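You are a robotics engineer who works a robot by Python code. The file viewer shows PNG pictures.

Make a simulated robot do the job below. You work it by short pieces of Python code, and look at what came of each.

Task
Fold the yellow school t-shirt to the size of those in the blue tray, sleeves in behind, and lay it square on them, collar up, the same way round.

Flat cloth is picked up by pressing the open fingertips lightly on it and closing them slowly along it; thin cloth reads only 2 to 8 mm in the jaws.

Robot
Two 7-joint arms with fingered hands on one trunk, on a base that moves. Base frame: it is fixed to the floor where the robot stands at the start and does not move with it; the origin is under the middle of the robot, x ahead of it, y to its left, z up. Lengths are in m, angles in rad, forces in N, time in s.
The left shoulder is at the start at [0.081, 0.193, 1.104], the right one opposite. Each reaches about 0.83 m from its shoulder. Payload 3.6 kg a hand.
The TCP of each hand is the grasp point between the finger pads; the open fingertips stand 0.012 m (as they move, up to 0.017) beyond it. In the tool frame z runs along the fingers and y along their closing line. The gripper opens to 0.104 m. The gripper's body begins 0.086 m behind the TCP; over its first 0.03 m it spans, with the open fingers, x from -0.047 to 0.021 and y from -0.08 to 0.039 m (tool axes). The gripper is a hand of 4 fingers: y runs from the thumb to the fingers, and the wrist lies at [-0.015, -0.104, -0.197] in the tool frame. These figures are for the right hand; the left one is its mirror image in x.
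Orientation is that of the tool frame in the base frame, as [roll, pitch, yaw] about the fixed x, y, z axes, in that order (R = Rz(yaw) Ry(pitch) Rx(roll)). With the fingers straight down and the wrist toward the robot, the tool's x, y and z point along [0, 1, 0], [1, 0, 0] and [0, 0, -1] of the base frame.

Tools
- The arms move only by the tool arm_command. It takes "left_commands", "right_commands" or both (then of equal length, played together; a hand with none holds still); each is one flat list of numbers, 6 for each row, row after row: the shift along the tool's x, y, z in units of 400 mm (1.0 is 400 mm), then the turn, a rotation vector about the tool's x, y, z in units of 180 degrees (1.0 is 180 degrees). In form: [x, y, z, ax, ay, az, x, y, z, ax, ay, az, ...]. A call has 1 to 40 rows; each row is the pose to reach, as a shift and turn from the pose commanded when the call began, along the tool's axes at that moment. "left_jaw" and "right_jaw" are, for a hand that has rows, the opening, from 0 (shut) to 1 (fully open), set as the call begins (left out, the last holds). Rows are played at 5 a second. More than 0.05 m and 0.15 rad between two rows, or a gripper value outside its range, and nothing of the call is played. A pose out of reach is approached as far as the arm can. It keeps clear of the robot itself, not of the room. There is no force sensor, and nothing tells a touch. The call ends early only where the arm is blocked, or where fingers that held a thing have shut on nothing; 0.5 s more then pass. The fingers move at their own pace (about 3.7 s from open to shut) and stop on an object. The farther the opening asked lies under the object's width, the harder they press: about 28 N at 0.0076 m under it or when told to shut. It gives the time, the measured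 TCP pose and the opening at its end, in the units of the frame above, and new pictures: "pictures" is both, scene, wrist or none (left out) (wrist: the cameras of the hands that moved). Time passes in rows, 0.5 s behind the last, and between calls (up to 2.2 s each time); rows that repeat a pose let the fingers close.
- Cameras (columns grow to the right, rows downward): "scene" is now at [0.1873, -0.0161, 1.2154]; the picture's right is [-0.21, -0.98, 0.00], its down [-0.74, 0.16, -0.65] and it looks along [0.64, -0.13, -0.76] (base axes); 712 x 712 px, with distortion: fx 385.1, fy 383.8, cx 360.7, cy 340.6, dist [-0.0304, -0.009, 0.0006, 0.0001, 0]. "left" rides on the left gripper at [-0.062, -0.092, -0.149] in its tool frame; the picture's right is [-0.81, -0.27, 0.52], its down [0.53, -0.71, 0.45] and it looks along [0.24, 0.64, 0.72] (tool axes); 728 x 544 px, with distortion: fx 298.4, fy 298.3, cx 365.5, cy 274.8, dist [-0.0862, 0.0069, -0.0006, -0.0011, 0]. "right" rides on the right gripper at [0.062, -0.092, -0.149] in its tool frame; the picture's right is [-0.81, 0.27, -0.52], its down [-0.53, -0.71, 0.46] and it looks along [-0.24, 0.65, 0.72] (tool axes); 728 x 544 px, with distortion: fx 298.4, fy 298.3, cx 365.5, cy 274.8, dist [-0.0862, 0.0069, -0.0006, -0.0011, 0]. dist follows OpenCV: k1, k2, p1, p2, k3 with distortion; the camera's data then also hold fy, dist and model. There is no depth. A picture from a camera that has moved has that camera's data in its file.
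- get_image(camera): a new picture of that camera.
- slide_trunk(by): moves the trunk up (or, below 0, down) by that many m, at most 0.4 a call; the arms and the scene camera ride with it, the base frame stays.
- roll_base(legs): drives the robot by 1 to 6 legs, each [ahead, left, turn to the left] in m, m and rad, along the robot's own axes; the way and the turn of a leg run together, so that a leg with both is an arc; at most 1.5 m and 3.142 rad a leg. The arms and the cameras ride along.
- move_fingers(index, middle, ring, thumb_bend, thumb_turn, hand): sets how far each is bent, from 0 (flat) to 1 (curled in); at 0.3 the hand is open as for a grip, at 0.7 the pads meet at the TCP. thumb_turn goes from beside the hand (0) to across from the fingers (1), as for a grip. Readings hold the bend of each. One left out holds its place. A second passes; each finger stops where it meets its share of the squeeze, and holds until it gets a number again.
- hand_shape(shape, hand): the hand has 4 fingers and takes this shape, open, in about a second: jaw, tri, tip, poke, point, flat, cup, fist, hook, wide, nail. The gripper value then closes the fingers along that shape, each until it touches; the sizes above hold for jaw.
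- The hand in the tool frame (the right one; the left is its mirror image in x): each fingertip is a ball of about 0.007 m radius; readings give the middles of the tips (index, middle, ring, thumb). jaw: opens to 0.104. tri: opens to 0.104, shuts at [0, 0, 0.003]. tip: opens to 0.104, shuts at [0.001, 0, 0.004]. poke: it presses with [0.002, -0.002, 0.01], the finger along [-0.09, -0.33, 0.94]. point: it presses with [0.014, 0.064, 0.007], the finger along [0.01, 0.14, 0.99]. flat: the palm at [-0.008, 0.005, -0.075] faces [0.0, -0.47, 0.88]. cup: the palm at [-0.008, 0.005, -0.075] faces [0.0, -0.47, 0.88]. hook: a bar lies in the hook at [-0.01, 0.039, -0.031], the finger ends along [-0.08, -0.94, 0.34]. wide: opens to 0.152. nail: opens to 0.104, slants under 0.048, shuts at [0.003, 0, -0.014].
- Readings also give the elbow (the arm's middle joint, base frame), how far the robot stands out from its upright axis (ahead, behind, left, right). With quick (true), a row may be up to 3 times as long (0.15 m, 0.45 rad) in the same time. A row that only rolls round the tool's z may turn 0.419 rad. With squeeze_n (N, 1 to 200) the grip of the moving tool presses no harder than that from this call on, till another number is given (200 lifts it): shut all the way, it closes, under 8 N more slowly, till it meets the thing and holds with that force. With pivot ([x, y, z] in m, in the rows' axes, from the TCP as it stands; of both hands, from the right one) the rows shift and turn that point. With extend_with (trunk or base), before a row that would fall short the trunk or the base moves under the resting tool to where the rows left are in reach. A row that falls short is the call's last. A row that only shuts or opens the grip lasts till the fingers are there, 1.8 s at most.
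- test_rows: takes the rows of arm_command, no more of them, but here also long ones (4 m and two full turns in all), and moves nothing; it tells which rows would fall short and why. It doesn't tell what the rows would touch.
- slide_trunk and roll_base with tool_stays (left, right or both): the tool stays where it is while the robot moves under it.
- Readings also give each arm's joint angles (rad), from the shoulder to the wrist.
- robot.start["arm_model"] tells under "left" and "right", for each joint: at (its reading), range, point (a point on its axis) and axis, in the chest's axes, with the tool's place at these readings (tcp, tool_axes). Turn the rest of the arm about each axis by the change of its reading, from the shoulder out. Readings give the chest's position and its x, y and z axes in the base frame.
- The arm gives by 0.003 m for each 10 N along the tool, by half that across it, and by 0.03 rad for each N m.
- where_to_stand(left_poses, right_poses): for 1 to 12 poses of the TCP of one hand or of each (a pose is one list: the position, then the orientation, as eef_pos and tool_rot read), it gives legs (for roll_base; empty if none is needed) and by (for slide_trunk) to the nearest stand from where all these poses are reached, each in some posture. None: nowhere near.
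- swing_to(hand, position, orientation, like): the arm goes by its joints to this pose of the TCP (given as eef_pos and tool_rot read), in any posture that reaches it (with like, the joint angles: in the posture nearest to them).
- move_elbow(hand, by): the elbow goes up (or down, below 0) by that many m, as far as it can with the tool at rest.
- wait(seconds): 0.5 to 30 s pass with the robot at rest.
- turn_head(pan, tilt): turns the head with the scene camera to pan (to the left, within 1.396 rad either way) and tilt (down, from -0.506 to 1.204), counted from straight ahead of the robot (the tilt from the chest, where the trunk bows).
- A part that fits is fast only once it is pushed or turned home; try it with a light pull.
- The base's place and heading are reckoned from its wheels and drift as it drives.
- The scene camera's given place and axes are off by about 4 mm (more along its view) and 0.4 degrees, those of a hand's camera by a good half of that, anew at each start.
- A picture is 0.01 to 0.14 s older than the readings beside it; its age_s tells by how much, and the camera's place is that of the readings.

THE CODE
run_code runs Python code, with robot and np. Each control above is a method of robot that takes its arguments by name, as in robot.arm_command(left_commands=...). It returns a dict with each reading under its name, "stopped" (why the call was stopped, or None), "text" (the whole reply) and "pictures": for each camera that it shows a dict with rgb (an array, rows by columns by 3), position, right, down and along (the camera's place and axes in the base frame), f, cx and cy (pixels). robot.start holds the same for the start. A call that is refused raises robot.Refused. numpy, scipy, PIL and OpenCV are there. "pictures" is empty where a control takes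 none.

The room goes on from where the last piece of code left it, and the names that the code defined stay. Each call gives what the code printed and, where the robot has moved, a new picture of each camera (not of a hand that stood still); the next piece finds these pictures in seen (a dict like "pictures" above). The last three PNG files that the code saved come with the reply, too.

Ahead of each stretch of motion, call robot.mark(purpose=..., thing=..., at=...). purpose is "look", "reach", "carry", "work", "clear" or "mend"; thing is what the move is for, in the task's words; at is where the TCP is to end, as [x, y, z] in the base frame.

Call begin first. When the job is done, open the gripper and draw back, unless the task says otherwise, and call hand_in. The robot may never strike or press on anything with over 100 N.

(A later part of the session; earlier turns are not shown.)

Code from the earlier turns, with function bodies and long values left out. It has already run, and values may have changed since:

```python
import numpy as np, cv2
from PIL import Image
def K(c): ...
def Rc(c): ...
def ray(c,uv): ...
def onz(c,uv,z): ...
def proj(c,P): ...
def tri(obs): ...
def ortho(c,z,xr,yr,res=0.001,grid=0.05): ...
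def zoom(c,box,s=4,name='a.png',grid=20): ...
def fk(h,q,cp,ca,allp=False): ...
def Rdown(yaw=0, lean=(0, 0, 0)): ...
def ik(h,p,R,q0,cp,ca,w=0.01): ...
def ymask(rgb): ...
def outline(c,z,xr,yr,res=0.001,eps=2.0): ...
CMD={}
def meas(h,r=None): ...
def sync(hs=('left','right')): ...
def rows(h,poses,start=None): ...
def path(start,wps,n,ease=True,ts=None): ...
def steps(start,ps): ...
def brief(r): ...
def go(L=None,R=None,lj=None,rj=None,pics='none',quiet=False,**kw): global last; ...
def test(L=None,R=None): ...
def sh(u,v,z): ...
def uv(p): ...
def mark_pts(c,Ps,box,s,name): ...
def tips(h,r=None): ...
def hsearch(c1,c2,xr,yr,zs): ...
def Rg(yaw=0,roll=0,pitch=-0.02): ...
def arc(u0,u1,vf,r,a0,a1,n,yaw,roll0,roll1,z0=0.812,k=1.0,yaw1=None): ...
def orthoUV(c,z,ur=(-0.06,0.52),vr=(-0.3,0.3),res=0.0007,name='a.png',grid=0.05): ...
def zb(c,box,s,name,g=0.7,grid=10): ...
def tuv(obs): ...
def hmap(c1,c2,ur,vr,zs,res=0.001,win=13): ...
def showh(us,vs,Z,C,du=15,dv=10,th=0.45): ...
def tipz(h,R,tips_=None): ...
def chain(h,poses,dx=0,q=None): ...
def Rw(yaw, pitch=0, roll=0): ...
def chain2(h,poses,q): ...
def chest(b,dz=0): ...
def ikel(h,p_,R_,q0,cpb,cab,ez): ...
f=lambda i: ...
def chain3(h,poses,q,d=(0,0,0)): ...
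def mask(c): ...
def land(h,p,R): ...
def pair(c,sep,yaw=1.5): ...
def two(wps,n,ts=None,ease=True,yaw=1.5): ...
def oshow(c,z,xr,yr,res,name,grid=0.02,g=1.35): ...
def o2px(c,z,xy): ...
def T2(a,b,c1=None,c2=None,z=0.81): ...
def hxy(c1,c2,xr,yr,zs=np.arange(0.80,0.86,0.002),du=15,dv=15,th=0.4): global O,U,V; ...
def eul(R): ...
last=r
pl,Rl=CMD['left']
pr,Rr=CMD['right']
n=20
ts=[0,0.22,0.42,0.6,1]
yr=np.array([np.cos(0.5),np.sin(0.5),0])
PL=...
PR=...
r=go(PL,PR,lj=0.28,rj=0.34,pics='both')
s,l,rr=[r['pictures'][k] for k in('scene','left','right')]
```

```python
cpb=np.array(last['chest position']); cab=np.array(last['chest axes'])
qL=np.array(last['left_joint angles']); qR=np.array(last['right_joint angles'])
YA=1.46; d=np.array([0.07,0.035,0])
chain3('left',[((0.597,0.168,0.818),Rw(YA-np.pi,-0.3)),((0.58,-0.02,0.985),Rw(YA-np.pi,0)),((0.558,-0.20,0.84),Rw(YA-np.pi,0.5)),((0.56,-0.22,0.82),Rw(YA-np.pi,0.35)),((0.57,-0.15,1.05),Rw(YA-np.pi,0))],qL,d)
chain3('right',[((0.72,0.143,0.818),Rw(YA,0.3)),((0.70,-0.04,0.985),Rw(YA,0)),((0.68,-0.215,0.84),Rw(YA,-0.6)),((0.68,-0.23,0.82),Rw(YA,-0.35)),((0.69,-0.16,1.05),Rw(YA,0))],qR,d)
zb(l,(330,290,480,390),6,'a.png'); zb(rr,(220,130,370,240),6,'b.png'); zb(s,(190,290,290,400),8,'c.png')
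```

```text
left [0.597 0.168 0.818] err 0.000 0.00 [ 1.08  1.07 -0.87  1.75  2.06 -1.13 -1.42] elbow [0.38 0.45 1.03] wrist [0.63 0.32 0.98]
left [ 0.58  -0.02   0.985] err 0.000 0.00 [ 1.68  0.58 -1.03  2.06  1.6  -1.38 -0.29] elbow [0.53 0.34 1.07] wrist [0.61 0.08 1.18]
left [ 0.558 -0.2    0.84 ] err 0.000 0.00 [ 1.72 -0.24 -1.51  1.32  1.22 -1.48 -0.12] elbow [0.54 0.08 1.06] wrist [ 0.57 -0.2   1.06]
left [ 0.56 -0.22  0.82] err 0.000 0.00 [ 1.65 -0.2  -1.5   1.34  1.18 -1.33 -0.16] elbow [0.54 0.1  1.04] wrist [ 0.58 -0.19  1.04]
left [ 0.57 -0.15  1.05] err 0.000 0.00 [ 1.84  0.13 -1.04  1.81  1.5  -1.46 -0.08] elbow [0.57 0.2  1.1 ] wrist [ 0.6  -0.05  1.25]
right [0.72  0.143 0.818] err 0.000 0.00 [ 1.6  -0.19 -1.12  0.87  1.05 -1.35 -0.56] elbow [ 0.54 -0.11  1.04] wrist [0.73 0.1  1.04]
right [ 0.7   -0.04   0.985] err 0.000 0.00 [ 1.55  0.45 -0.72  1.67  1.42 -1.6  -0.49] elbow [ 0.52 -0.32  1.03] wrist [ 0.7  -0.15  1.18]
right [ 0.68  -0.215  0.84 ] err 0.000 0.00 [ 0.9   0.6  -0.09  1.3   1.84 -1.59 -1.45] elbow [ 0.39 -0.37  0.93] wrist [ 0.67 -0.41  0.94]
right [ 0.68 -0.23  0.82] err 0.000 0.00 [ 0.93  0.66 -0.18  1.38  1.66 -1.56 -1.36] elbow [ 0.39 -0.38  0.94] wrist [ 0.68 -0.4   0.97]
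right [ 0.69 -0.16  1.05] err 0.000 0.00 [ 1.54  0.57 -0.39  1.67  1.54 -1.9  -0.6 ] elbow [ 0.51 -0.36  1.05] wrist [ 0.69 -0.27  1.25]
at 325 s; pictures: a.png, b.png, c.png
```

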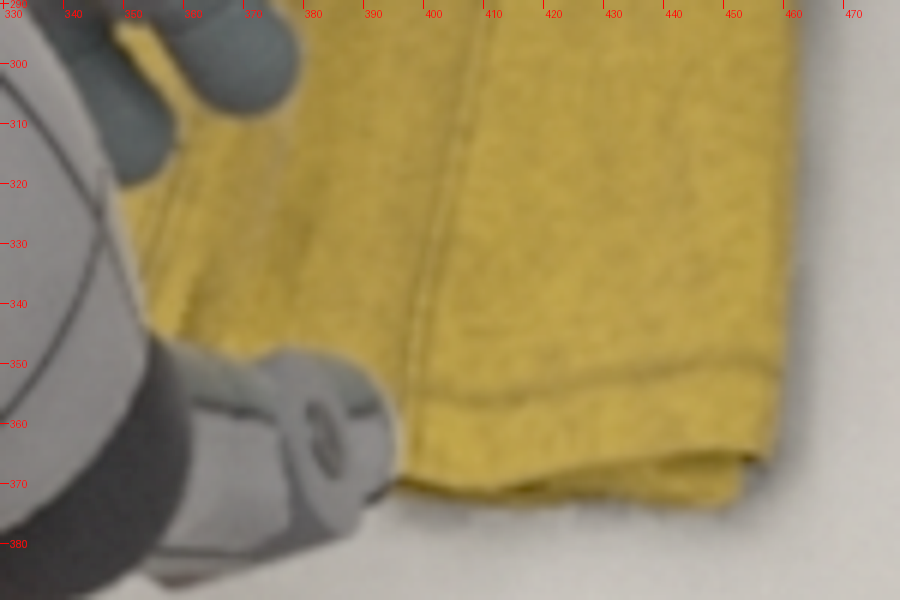

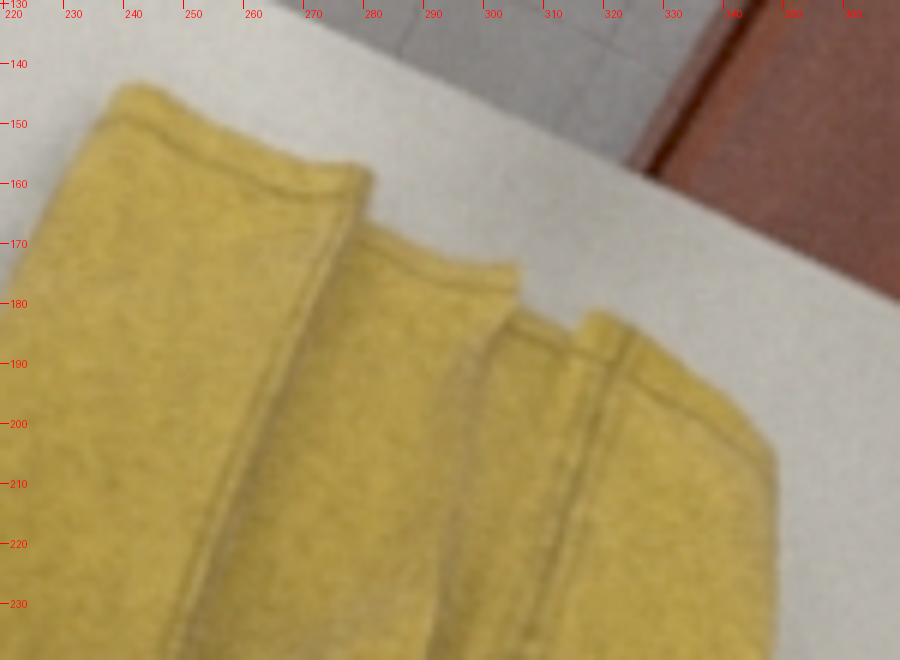

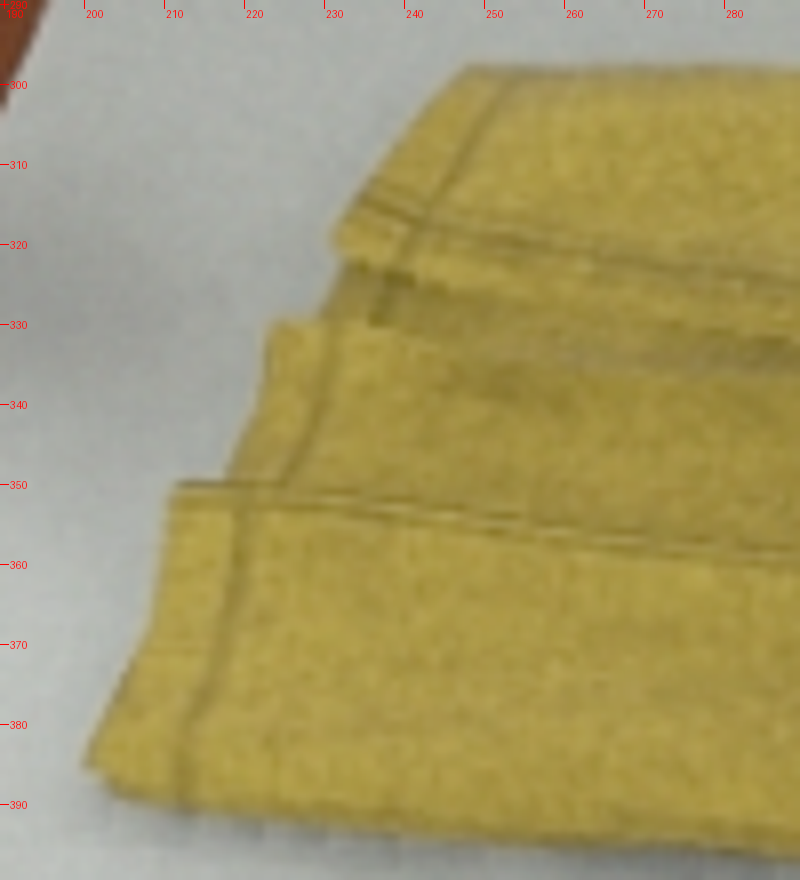

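```python
s=robot.get_image(camera='scene')
print(s.keys())
```

```text
dict_keys(['stopped', 'text', 'taken', 'pictures'])
at 325 s; pictures: none, as the robot has not moved
```

```python
s=robot.get_image(camera='scene')['pictures']['scene']
Image.fromarray(s['rgb']).save('s.png')
oshow(s,0.82,(0.42,0.9),(-0.35,0.3),0.0007,'o.png')
l=robot.get_image(camera='left')['pictures']['left']; Image.fromarray(l['rgb']).save('l.png')
print(last['text'])
```

```text
time: 325.3
left_eef_pos: [0.5901, 0.2002, 0.9302]
left_tool_rot: [2.988, 0.003, 0.376]
left_grip_width: 0.03
left_shape: jaw
left_bend: [0.59, 0.58, 0.59, 0.58, 1.0]
left_fingertips: [[-0.0059, 0.0216, 0.0046], [0.0111, 0.0217, 0.0045], [0.0264, 0.0221, 0.0004], [0.0002, -0.0231, 0.0036]]
left_joint angles: [1.3, 1.278, -0.817, 1.866, 1.934, -1.035, -0.822]
left_elbow: [0.291, 0.446, 1.097]
right_eef_pos: [0.6697, -0.14, 0.9502]
right_tool_rot: [3.091, 0.0, 2.765]
right_grip_width: 0.0363
right_shape: jaw
right_bend: [0.57, 0.57, 0.57, 0.56, 1.0]
right_fingertips: [[0.0066, 0.0251, 0.0038], [-0.0108, 0.0252, 0.0045], [-0.0287, 0.0248, 0.0002], [-0.0001, -0.0257, 0.0028]]
right_joint angles: [1.459, 0.607, -0.691, 1.644, 1.381, -1.421, -0.466]
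right_elbow: [0.42, -0.396, 1.024]
left joints allow a turn about the tool's z of: [2.618, -3.142]
right joints allow a turn about the tool's z of: [3.316, -2.443]
trunk travel left (down, up): [-0.393, 0.143]
robot x, y, heading: [0.1233, -0.0365, -0.01]
stands out: [0.61, 0.26, 0.56, 0.43]
chest position: [0.1752, -0.038, 1.1695]
chest axes: [[0.8764, -0.0092, -0.4814], [0.0105, 0.9999, 0.0], [0.4814, -0.0051, 0.8765]]
head pan, tilt: [0.0, 0.901]
at 325 s; pictures: s.png, o.png, l.png
```

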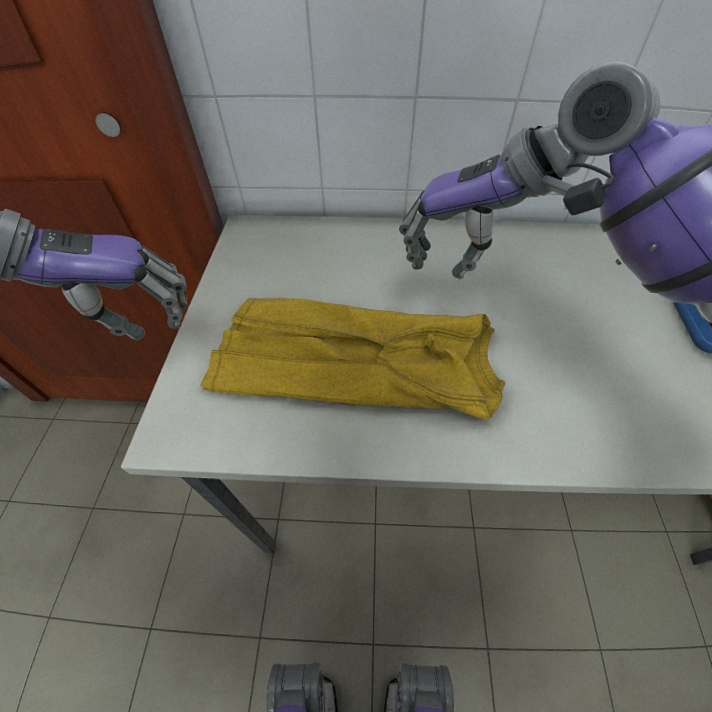

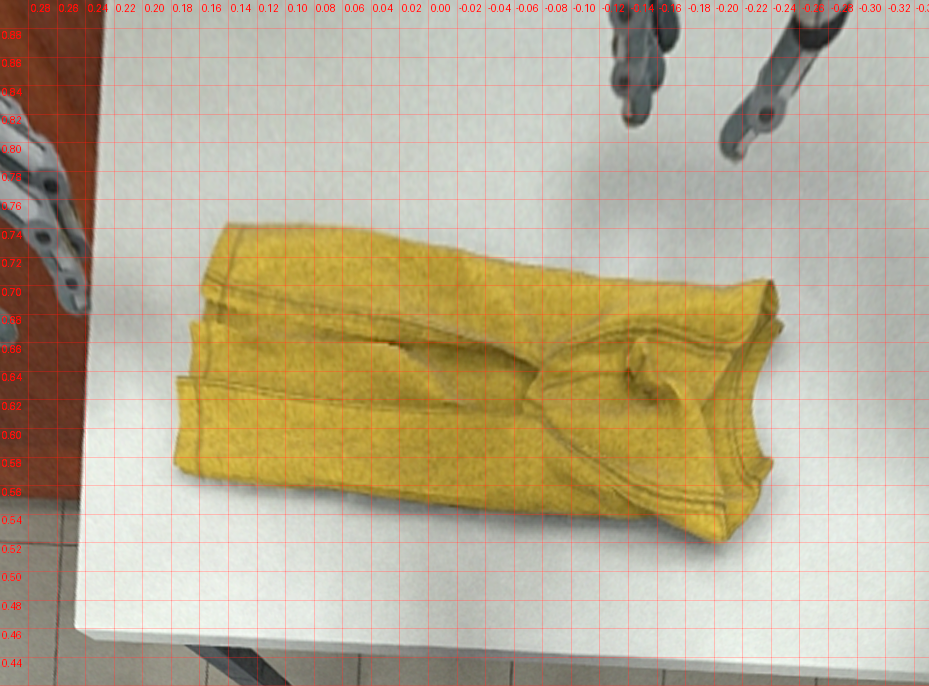

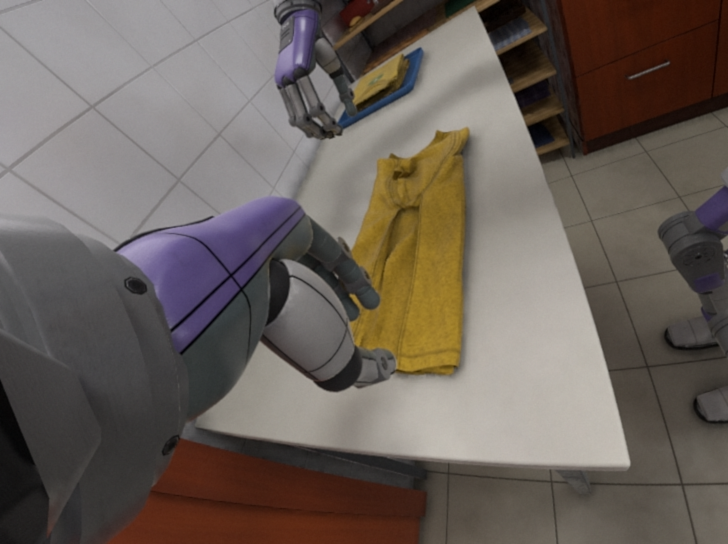

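```python
robot.mark(purpose='reach',thing='hem corners of the yellow t-shirt',at=[0.72,0.143,0.818])
r=robot.roll_base(legs=[[0.07,0.035,0]]); last=r; sync(); brief(r); print(r['robot x, y, heading'])
s0=s; s=r['pictures']['scene']
cpb=np.array(last['chest position']); cab=np.array(last['chest axes'])
oshow(s,0.82,(0.50,0.82),(0.02,0.26),0.0004,'o.png',grid=0.01)
```

```text
t 326.7 stopped None
left [0.6603 0.2345 0.9299] err [0. 0. 0.] rerr [0. 0. 0.] w 0.03 q [1.3, 1.278, -0.817, 1.866, 1.932, -1.035, -0.82]
    tips [[-0.0059, 0.0216, 0.0046], [0.0111, 0.0217, 0.0045], [0.0264, 0.0221, 0.0004], [0.0002, -0.0231, 0.0036]]
right [ 0.7393 -0.1058  0.9502] err [0. 0. 0.] rerr [0. 0. 0.] w 0.0363 q [1.457, 0.607, -0.689, 1.641, 1.386, -1.422, -0.471]
    tips [[0.0066, 0.0251, 0.0038], [-0.0108, 0.0252, 0.0045], [-0.0287, 0.0248, 0.0002], [-0.0001, -0.0257, 0.0028]]
chest [0.2453, -0.0035, 1.1695]
[0.1909, -0.0051, -0.015]
at 327 s; pictures: scene, right, left, o.png
```

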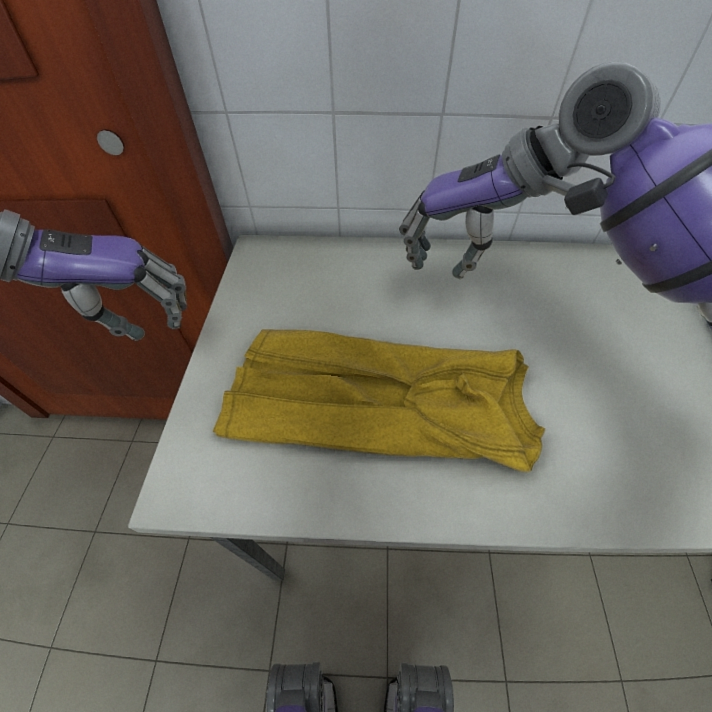

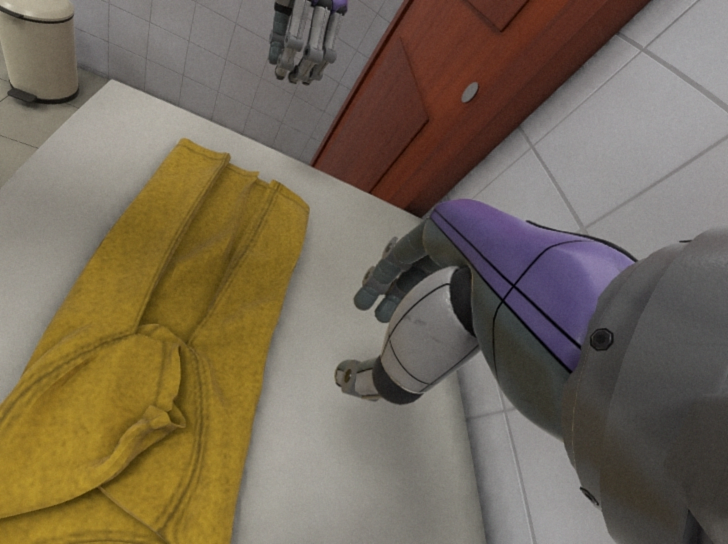

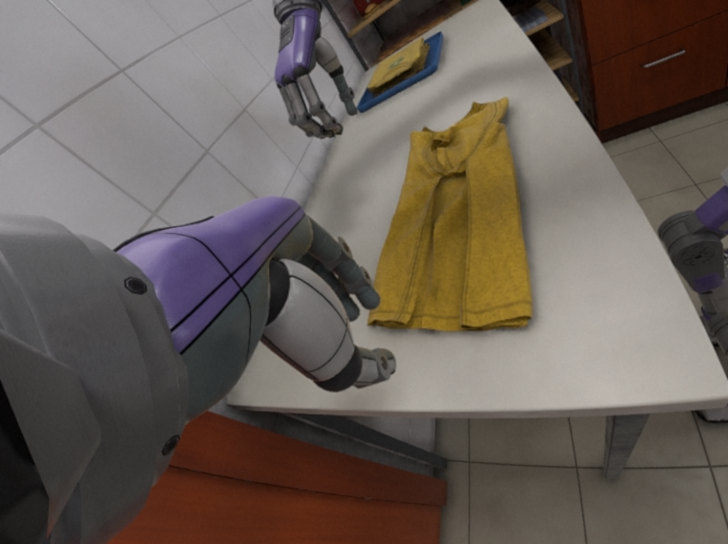

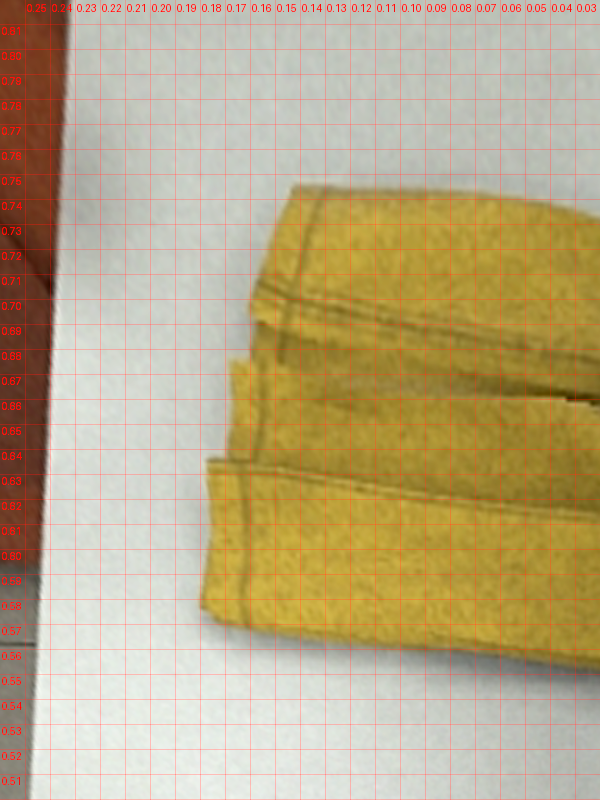

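```python
l=seen['left']; rr=seen['right']; s=seen['scene']
zb(l,(355,285,545,345),6,'a.png')
zb(rr,(165,125,325,225),6,'b.png')
zb(s,(200,320,300,450),7,'c.png')
```

```text
at 327 s; pictures: a.png, b.png, c.png
```

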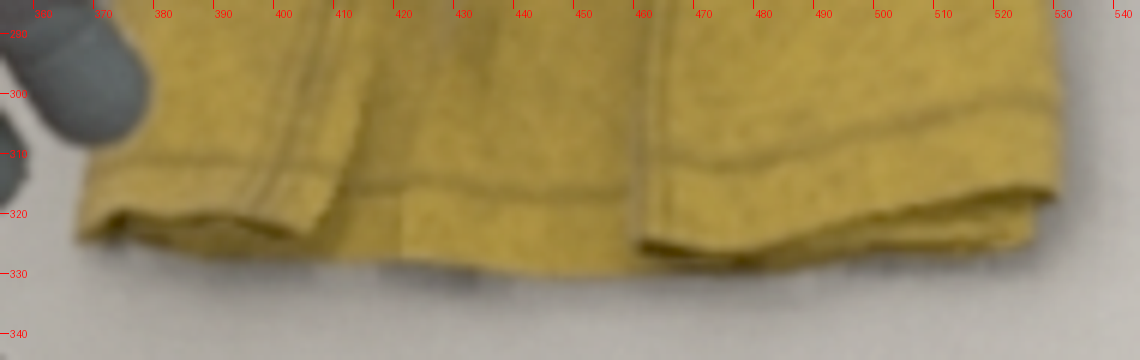

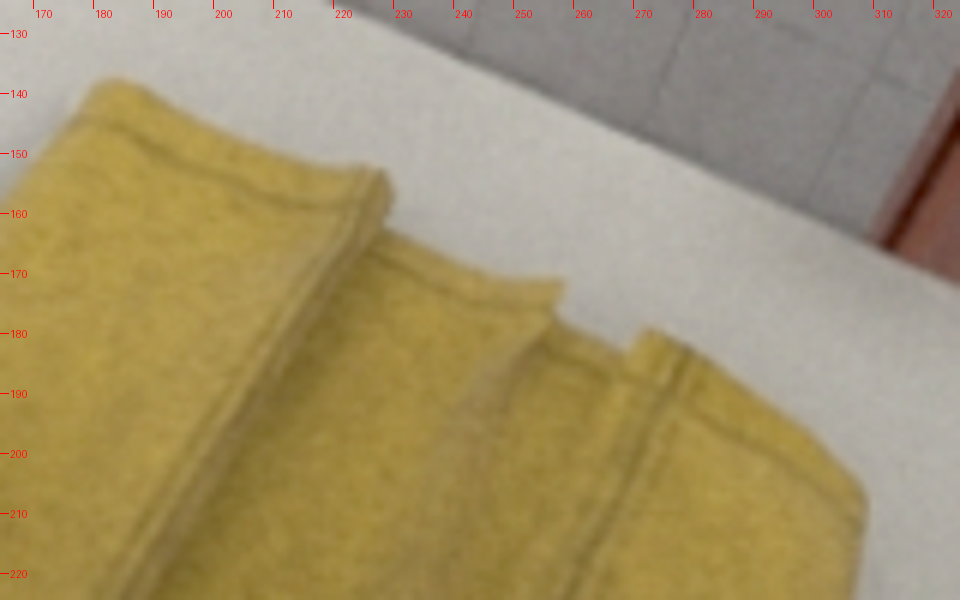

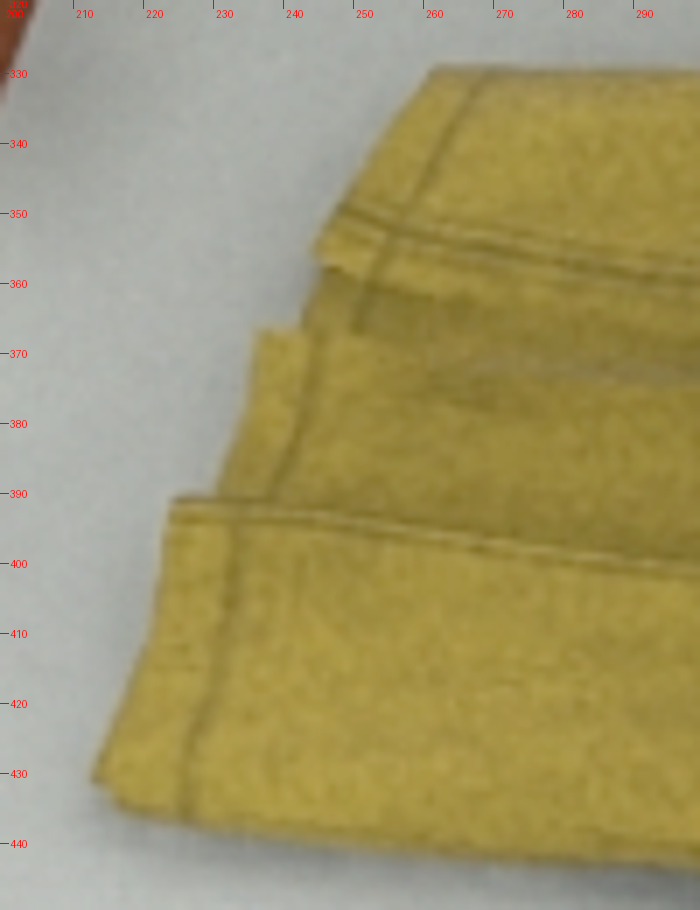

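```python
for nm,a,b,c in [('far',(367,324),(308,207),(261,329)),('farflap in',(406,323),(272,179),(244,355)),('kink',(421,327),(259,171),(236,367)),('nearflap in',(460,326),(228,154),(224,391)),('near',(530,317),(183,137),(213,431))]:
    print(nm,tri([(l,a),(rr,b),(s,c)]))
for px in [(526,324),(500,326),(480,329),(390,327),(378,324)]:
    print(px,[onz(l,px,z).round(3) for z in (0.803,0.808,0.813)])
for px in [(500,320),(515,317),(385,320)]:
    print(px,[onz(l,px,z).round(3) for z in (0.813,0.818,0.823)])
# hand geometry at planned grips
for h,p,R in [('left',(0.597,0.168,0.818),Rw(YA-np.pi,-0.3)),('right',(0.72,0.143,0.818),Rw(YA,0.3))]:
    print(h,land(h,p,R).round(3))
```

```text
far (array([0.7555, 0.1461, 0.8053]), [0.0006, 0.0029, 0.0027])
farflap in (array([0.697 , 0.1613, 0.8158]), [0.0002, 0.0023, 0.0022])
kink (array([0.6785, 0.1694, 0.8142]), [0.0016, 0.0025, 0.0014])
nearflap in (array([0.6367, 0.1772, 0.8163]), [0.0024, 0.0038, 0.0019])
near (array([0.5786, 0.1799, 0.8134]), [0.0004, 0.0022, 0.0024])
(526, 324) [array([0.584, 0.18 , 0.803]), array([0.583, 0.182, 0.808]), array([0.583, 0.185, 0.813])]
(500, 326) [array([0.606, 0.177, 0.803]), array([0.605, 0.18 , 0.808]), array([0.604, 0.182, 0.813])]
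(480, 329) [array([0.624, 0.176, 0.803]), array([0.623, 0.179, 0.808]), array([0.622, 0.182, 0.813])]
(390, 327) [array([0.724, 0.154, 0.803]), array([0.721, 0.158, 0.808]), array([0.718, 0.161, 0.813])]
(378, 324) [array([0.742, 0.147, 0.803]), array([0.738, 0.15 , 0.808]), array([0.735, 0.154, 0.813])]
(500, 320) [array([0.603, 0.177, 0.813]), array([0.603, 0.179, 0.818]), array([0.602, 0.182, 0.823])]
(515, 317) [array([0.591, 0.176, 0.813]), array([0.59 , 0.179, 0.818]), array([0.589, 0.182, 0.823])]
(385, 320) [array([0.726, 0.15 , 0.813]), array([0.722, 0.154, 0.818]), array([0.719, 0.157, 0.823])]
left [[0.589 0.147 0.82 ]
 [0.606 0.145 0.82 ]
 [0.621 0.144 0.824]
 [0.6   0.189 0.808]]
right [[0.716 0.166 0.807]
 [0.733 0.164 0.806]
 [0.751 0.163 0.81 ]
 [0.717 0.118 0.823]]
at 327 s; pictures: none, as the robot has not moved
```

```python
gL=np.array([0.600,0.164,0.817]); gR=np.array([0.721,0.143,0.817])
RL=Rw(YA-np.pi,-0.28); RR=Rw(YA,0.22)
PL=path(CMD['left'],[(gL+[0.012,0.018,0.055],Rw(-1.55,-0.26)),(gL+[0,0.002,0.015],RL),(gL,RL)],14,ts=[0,0.55,0.85,1])
PR=path(CMD['right'],[(gR+[0.003,-0.05,0.085],Rw(1.42,0.18)),(gR+[0,0.0,0.022],RR),(gR,RR)],14,ts=[0,0.55,0.85,1])
print(steps(CMD['left'],PL),steps(CMD['right'],PR))
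test(PL,PR)
```

```text
(np.float64(0.015), 0.063) (np.float64(0.032), 0.055)
every row is in reach
left fingertips at the last pose, as now bent (base frame): [[0.591, 0.143, 0.82], [0.608, 0.14, 0.82], [0.624, 0.139, 0.823], [0.602, 0.185, 0.808]]
right fingertips at the last pose, as now bent (base frame): [[0.717, 0.167, 0.808], [0.734, 0.165, 0.808], [0.751, 0.164, 0.812], [0.717, 0.117, 0.82]]
at 327 s; pictures: scene
```

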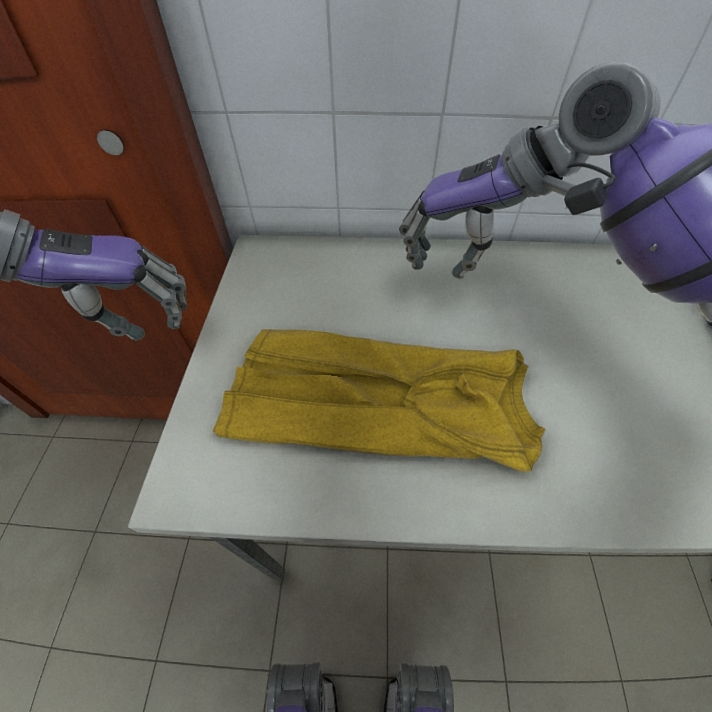

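```python
robot.mark(purpose='reach',thing='hem corners of the yellow t-shirt',at=list(gR))
r=go(PL,PR,lj=0.385,rj=0.385,pics='both')
print(tips('left').round(3)); print(tips('right').round(3))
l=r['pictures']['left']; rr=r['pictures']['right']; s=r['pictures']['scene']
zb(l,(290,240,490,420),4,'a.png'); zb(rr,(240,240,440,420),4,'b.png'); zb(s,(170,290,330,460),5,'c.png')
```

```text
t 330.0 stopped None
left [0.6004 0.1645 0.8193] err [0.0004 0.0005 0.0023] rerr [ 0.006 -0.006  0.001] w 0.04 q [1.098, 1.061, -0.883, 1.758, 2.025, -1.124, -1.382]
    tips [[-0.0052, 0.0266, 0.0041], [0.0107, 0.0268, 0.0042], [0.0266, 0.0279, 0.0017], [0.0003, -0.0265, 0.0017]]
right [0.72   0.1432 0.8169] err [-0.001   0.0002 -0.0001] rerr [ 0.    -0.    -0.003] w 0.0396 q [1.695, -0.087, -1.358, 0.953, 1.326, -1.166, -0.508]
    tips [[0.0062, 0.0273, 0.0042], [-0.0113, 0.0275, 0.004], [-0.028, 0.0283, -0.0005], [0.0004, -0.0273, 0.0032]]
chest [0.2447, -0.0036, 1.1702]
[[0.592 0.139 0.823]
 [0.608 0.137 0.823]
 [0.624 0.134 0.825]
 [0.603 0.189 0.811]]
[[0.717 0.169 0.807]
 [0.734 0.168 0.807]
 [0.751 0.168 0.811]
 [0.717 0.116 0.82 ]]
at 330 s; pictures: scene, right, left, a.png, b.png, c.png
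```

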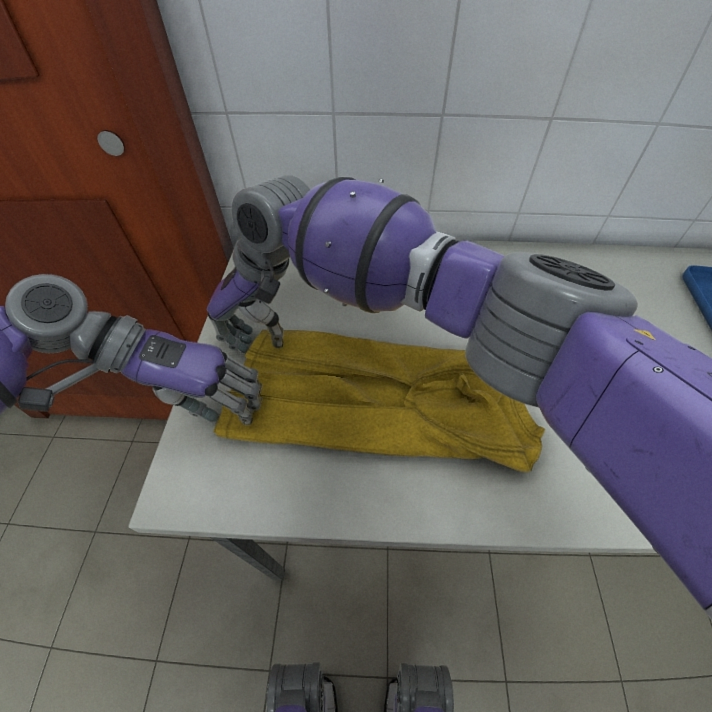

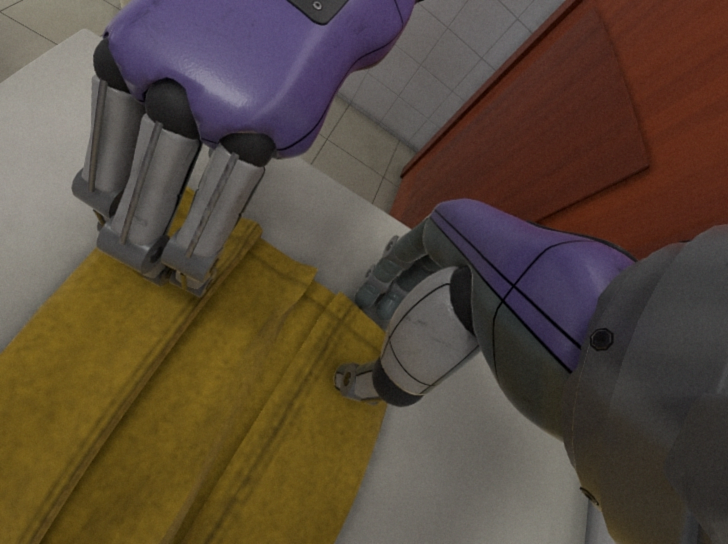

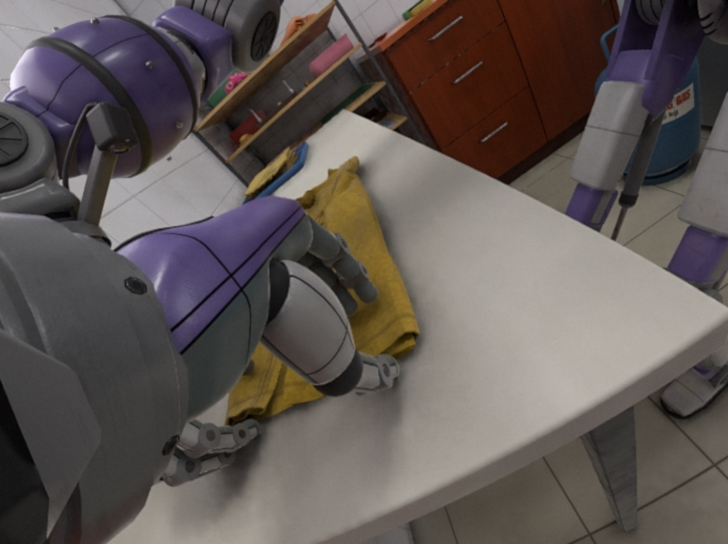

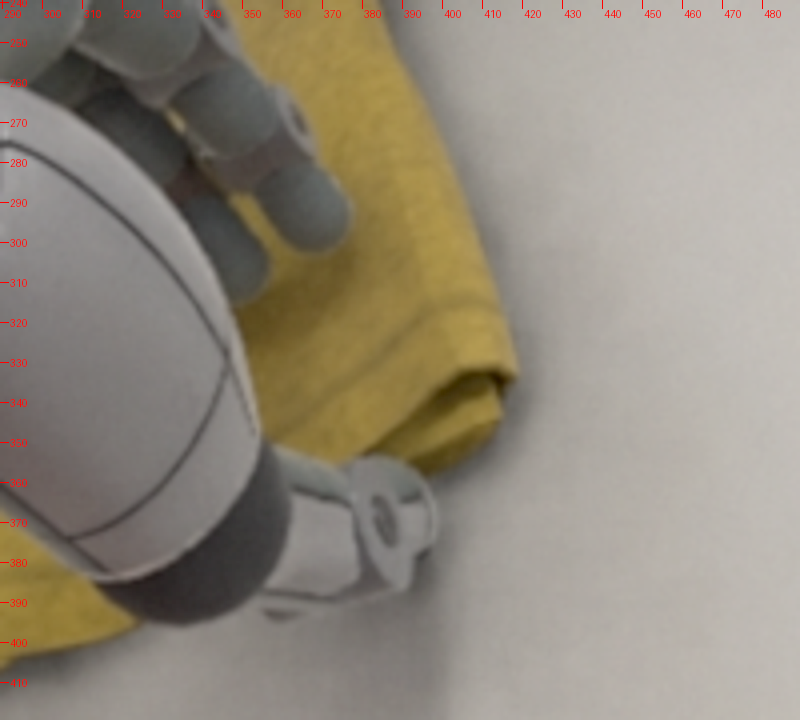

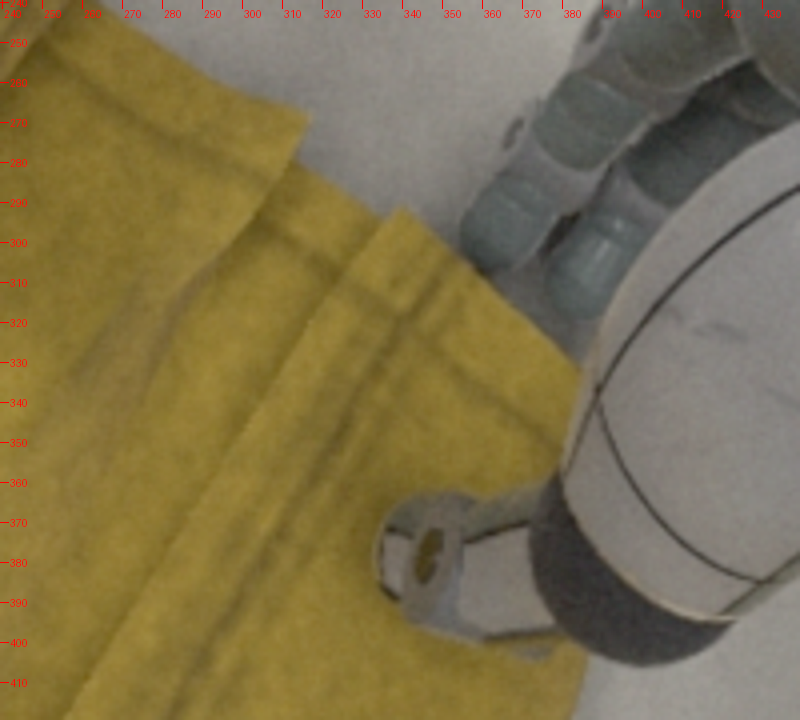

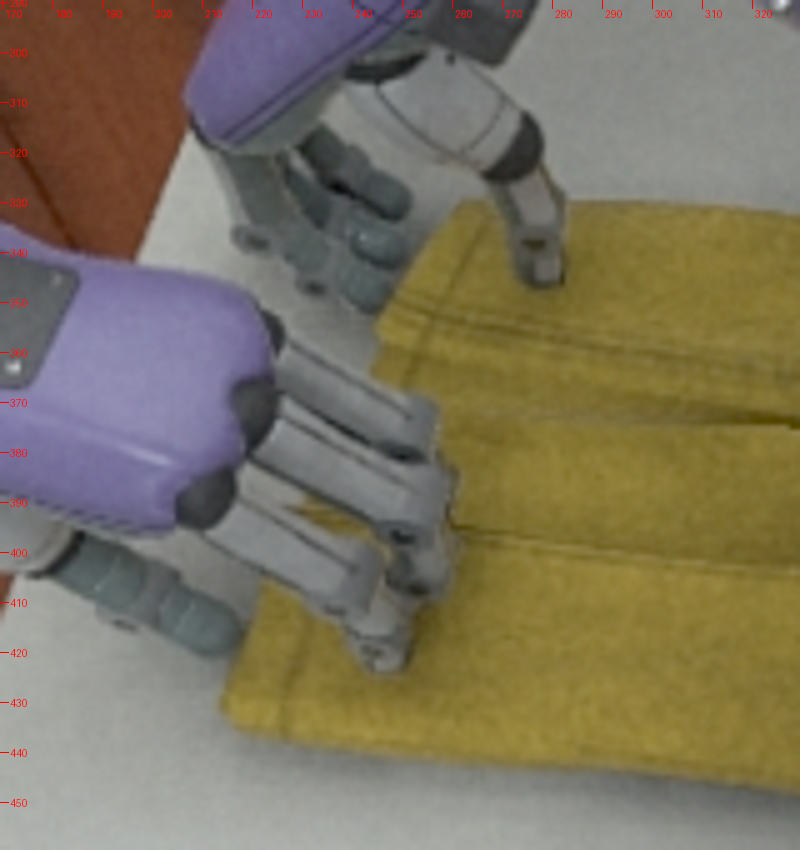

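```python
robot.mark(purpose='reach',thing='hem corners of the yellow t-shirt',at=[0.720,0.134,0.8135])
cL=np.array([0.599,0.156,0.8140]); cR=np.array([0.720,0.134,0.8135])
RL2=Rw(YA-np.pi,-0.2); RR2=Rw(YA,0.2)
PL=path(CMD['left'],[(cL,RL2)],6,ease=False)+[(cL,RL2)]*3
PR=path(CMD['right'],[(cR,RR2)],6,ease=False)+[(cR,RR2)]*3
r=go(PL,PR,lj=0,rj=0,pics='both',squeeze_n=11)
print(tips('left').round(3)); print(tips('right').round(3))
l=r['pictures']['left']; rr=r['pictures']['right']; s=r['pictures']['scene']
zb(l,(290,240,490,420),4,'a.png'); zb(rr,(240,240,440,420),4,'b.png'); zb(s,(170,290,330,460),5,'c.png')
```

```text
t 332.3 stopped None
left [0.5995 0.1557 0.8158] err [ 0.0005 -0.0003  0.0018] rerr [-0.003 -0.003 -0.   ] w 0.0 q [1.136, 1.047, -0.918, 1.81, 1.92, -1.11, -1.274]
    tips [[-0.0052, 0.0024, 0.0038], [0.0099, 0.0026, 0.0036], [0.0276, -0.001, 0.001], [0.0008, -0.0124, 0.0039]]
right [0.7197 0.1339 0.8142] err [-0.0003 -0.0001  0.0007] rerr [-0.001  0.    -0.003] w 0.0 q [1.751, -0.03, -1.48, 1.011, 1.447, -1.082, -0.487]
    tips [[0.0059, 0.0042, 0.0041], [-0.0111, 0.0028, 0.0049], [-0.0285, -0.0007, 0.0001], [-0.0001, -0.0094, 0.0043]]
chest [0.2449, -0.0037, 1.1689]
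[[0.594 0.153 0.813]
 [0.609 0.151 0.813]
 [0.627 0.153 0.815]
 [0.602 0.167 0.809]]
[[0.714 0.138 0.809]
 [0.731 0.134 0.809]
 [0.748 0.13  0.814]
 [0.719 0.124 0.812]]
at 332 s; pictures: scene, right, left, a.png, b.png, c.png
```

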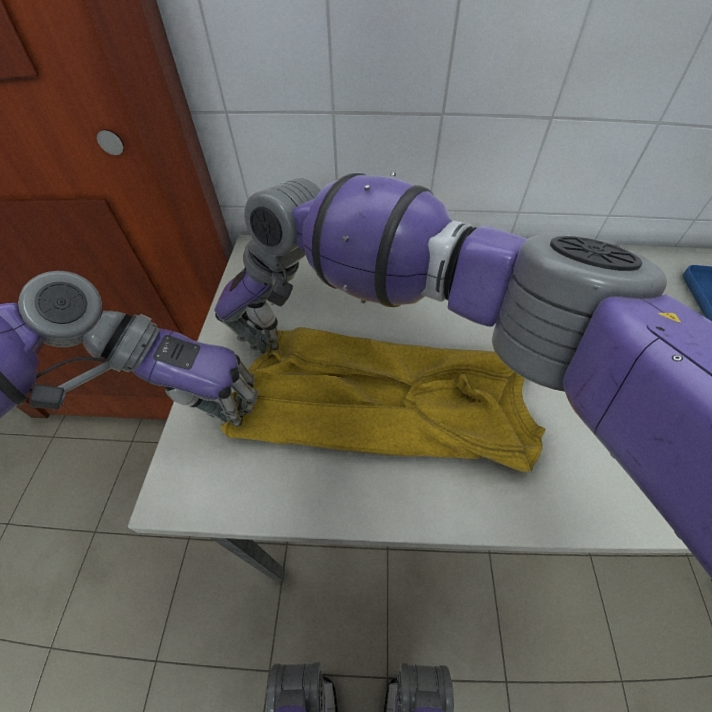

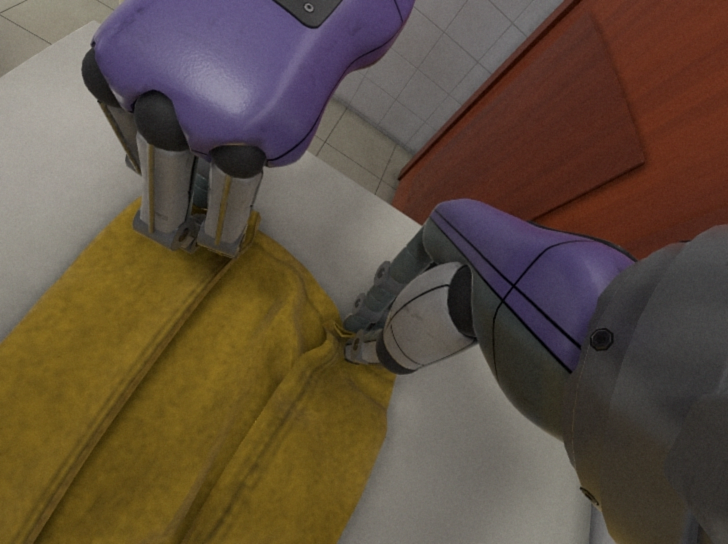

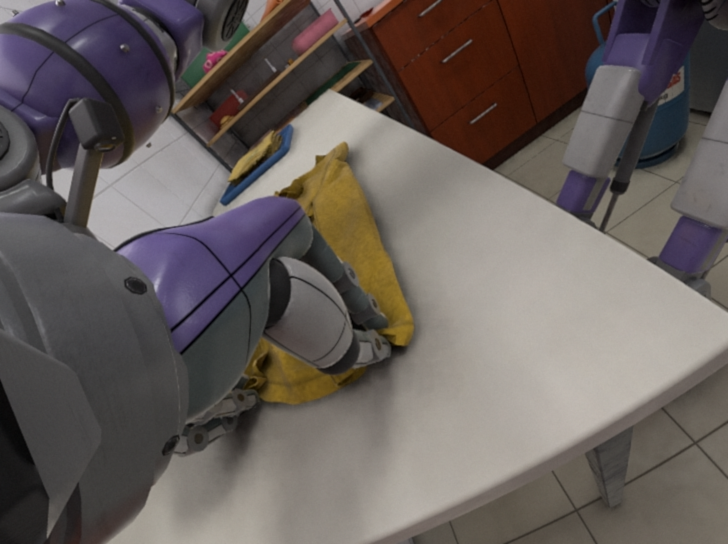

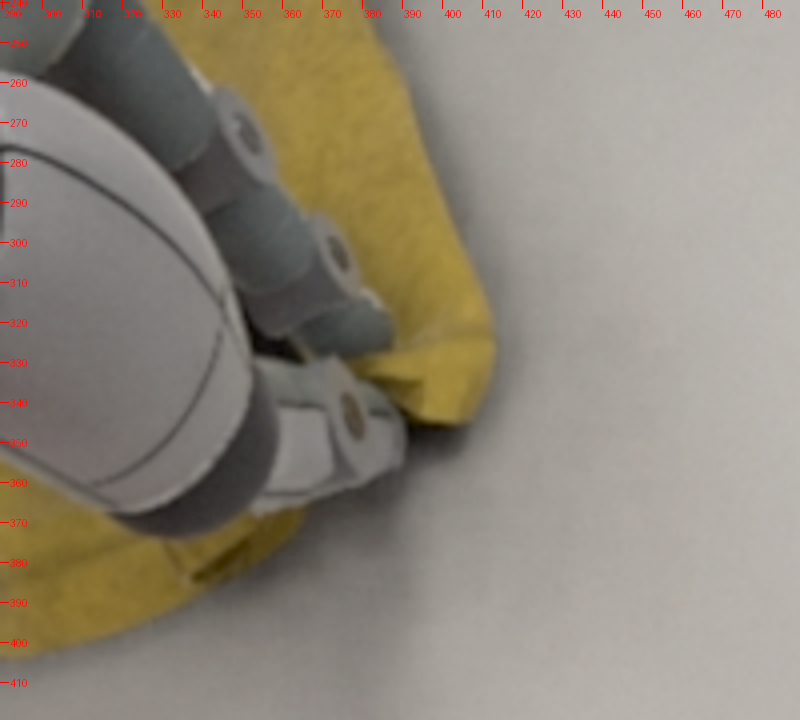

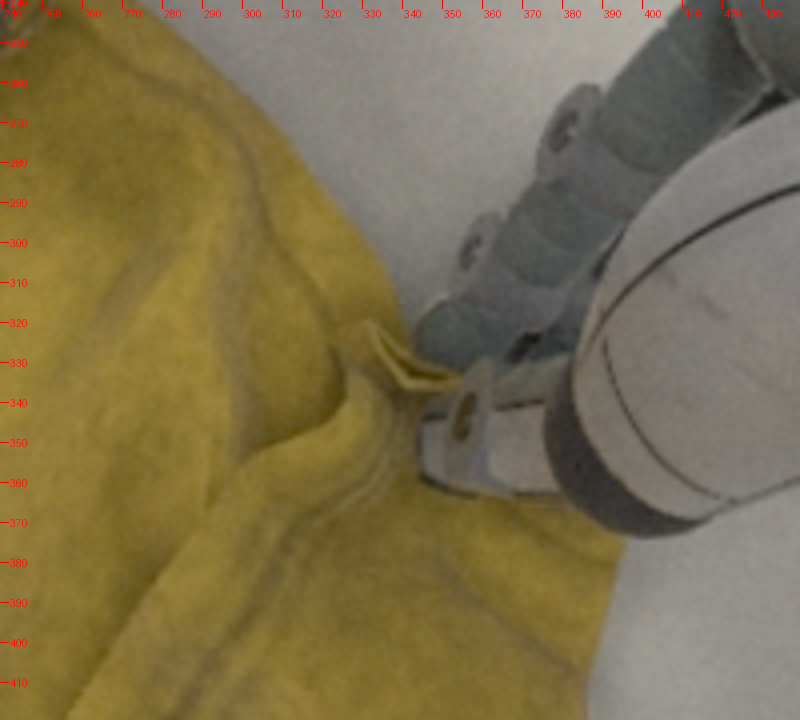

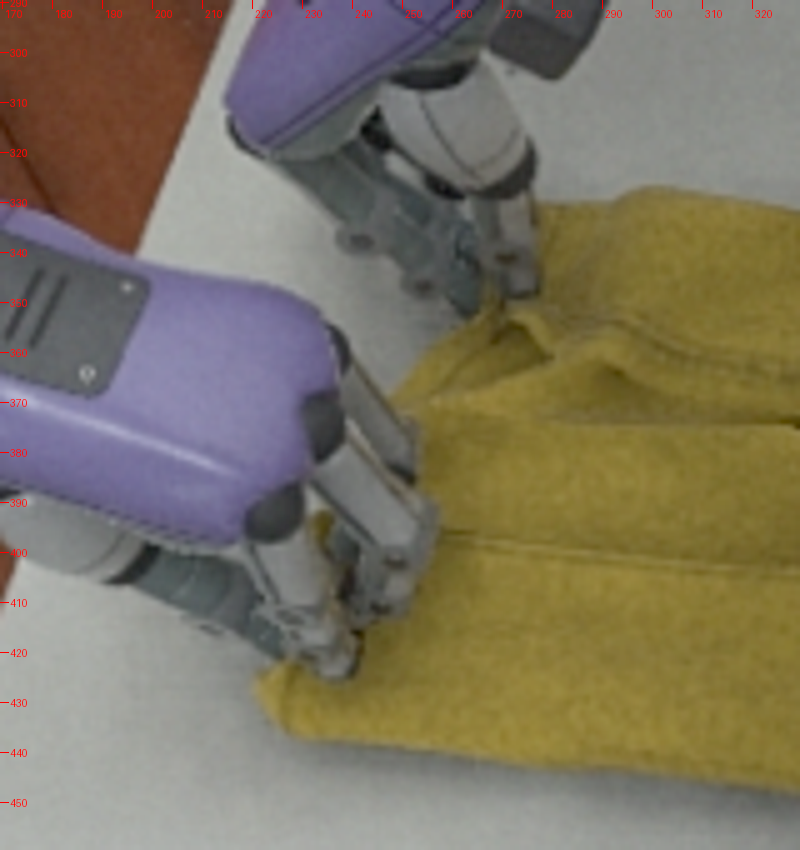

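```python
robot.mark(purpose='work',thing='fold the hem of the yellow t-shirt up to the collar',at=[0.68,-0.205,0.845])
SEP=0.124
def two2(wps,n,ts=None,ease=True):
    A=[];B=[]
    for c,pl,pr,sep,yp in wps:
        a,b=pair(c,sep,yp); A.append((a,Rw(YA-np.pi,pl))); B.append((b,Rw(YA,pr)))
    if ts is None:
        c0=(CMD['left'][0]+CMD['right'][0])/2; C=[c0]+[np.array(w[0]) for w in wps]; d=[np.linalg.norm(C[i+1]-C[i]) for i in range(len(wps))]; ts=np.r_[0,np.cumsum(d)]/sum(d)
    PL=path(CMD['left'],A,n,ease,ts); PR=path(CMD['right'],B,n,ease,ts)
    print(steps(CMD['left'],PL),steps(CMD['right'],PR)); return PL,PR
PL,PR=two2([((0.659,0.140,0.84),-0.22,0.22,0.124,1.40),((0.655,0.10,0.90),-0.2,0.2,0.125,1.42)],8)
r=go(PL,PR,pics='both')
l=r['pictures']['left']; rr=r['pictures']['right']; s=r['pictures']['scene']
zb(l,(220,240,490,480),4,'a.png'); zb(rr,(200,240,460,480),4,'b.png'); zb(s,(170,270,370,470),5,'c.png')
```

```text
(np.float64(0.016), 0.009) (np.float64(0.016), 0.009)
t 334.4 stopped None
left [0.5933 0.1095 0.8997] err [ 0.0001  0.0001 -0.0003] rerr [-0.005 -0.002  0.002] w 0.0 q [1.302, 1.03, -0.904, 2.002, 1.887, -1.147, -0.958]
    tips [[-0.0052, 0.0024, 0.0038], [0.0094, 0.0021, 0.0033], [0.0276, -0.001, 0.001], [0.0012, -0.0119, 0.0029]]
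right [0.7162 0.0902 0.8998] err [-0.0006 -0.0004 -0.0002] rerr [-0.005 -0.002 -0.002] w 0.0 q [1.883, 0.148, -1.422, 1.285, 1.51, -1.216, -0.377]
    tips [[0.0083, 0.001, 0.003], [-0.0098, 0.0014, 0.005], [-0.0285, -0.0007, 0.0001], [0.0005, -0.0098, 0.0039]]
chest [0.2454, -0.0036, 1.1683]
at 334 s; pictures: scene, right, left, a.png, b.png, c.png
```

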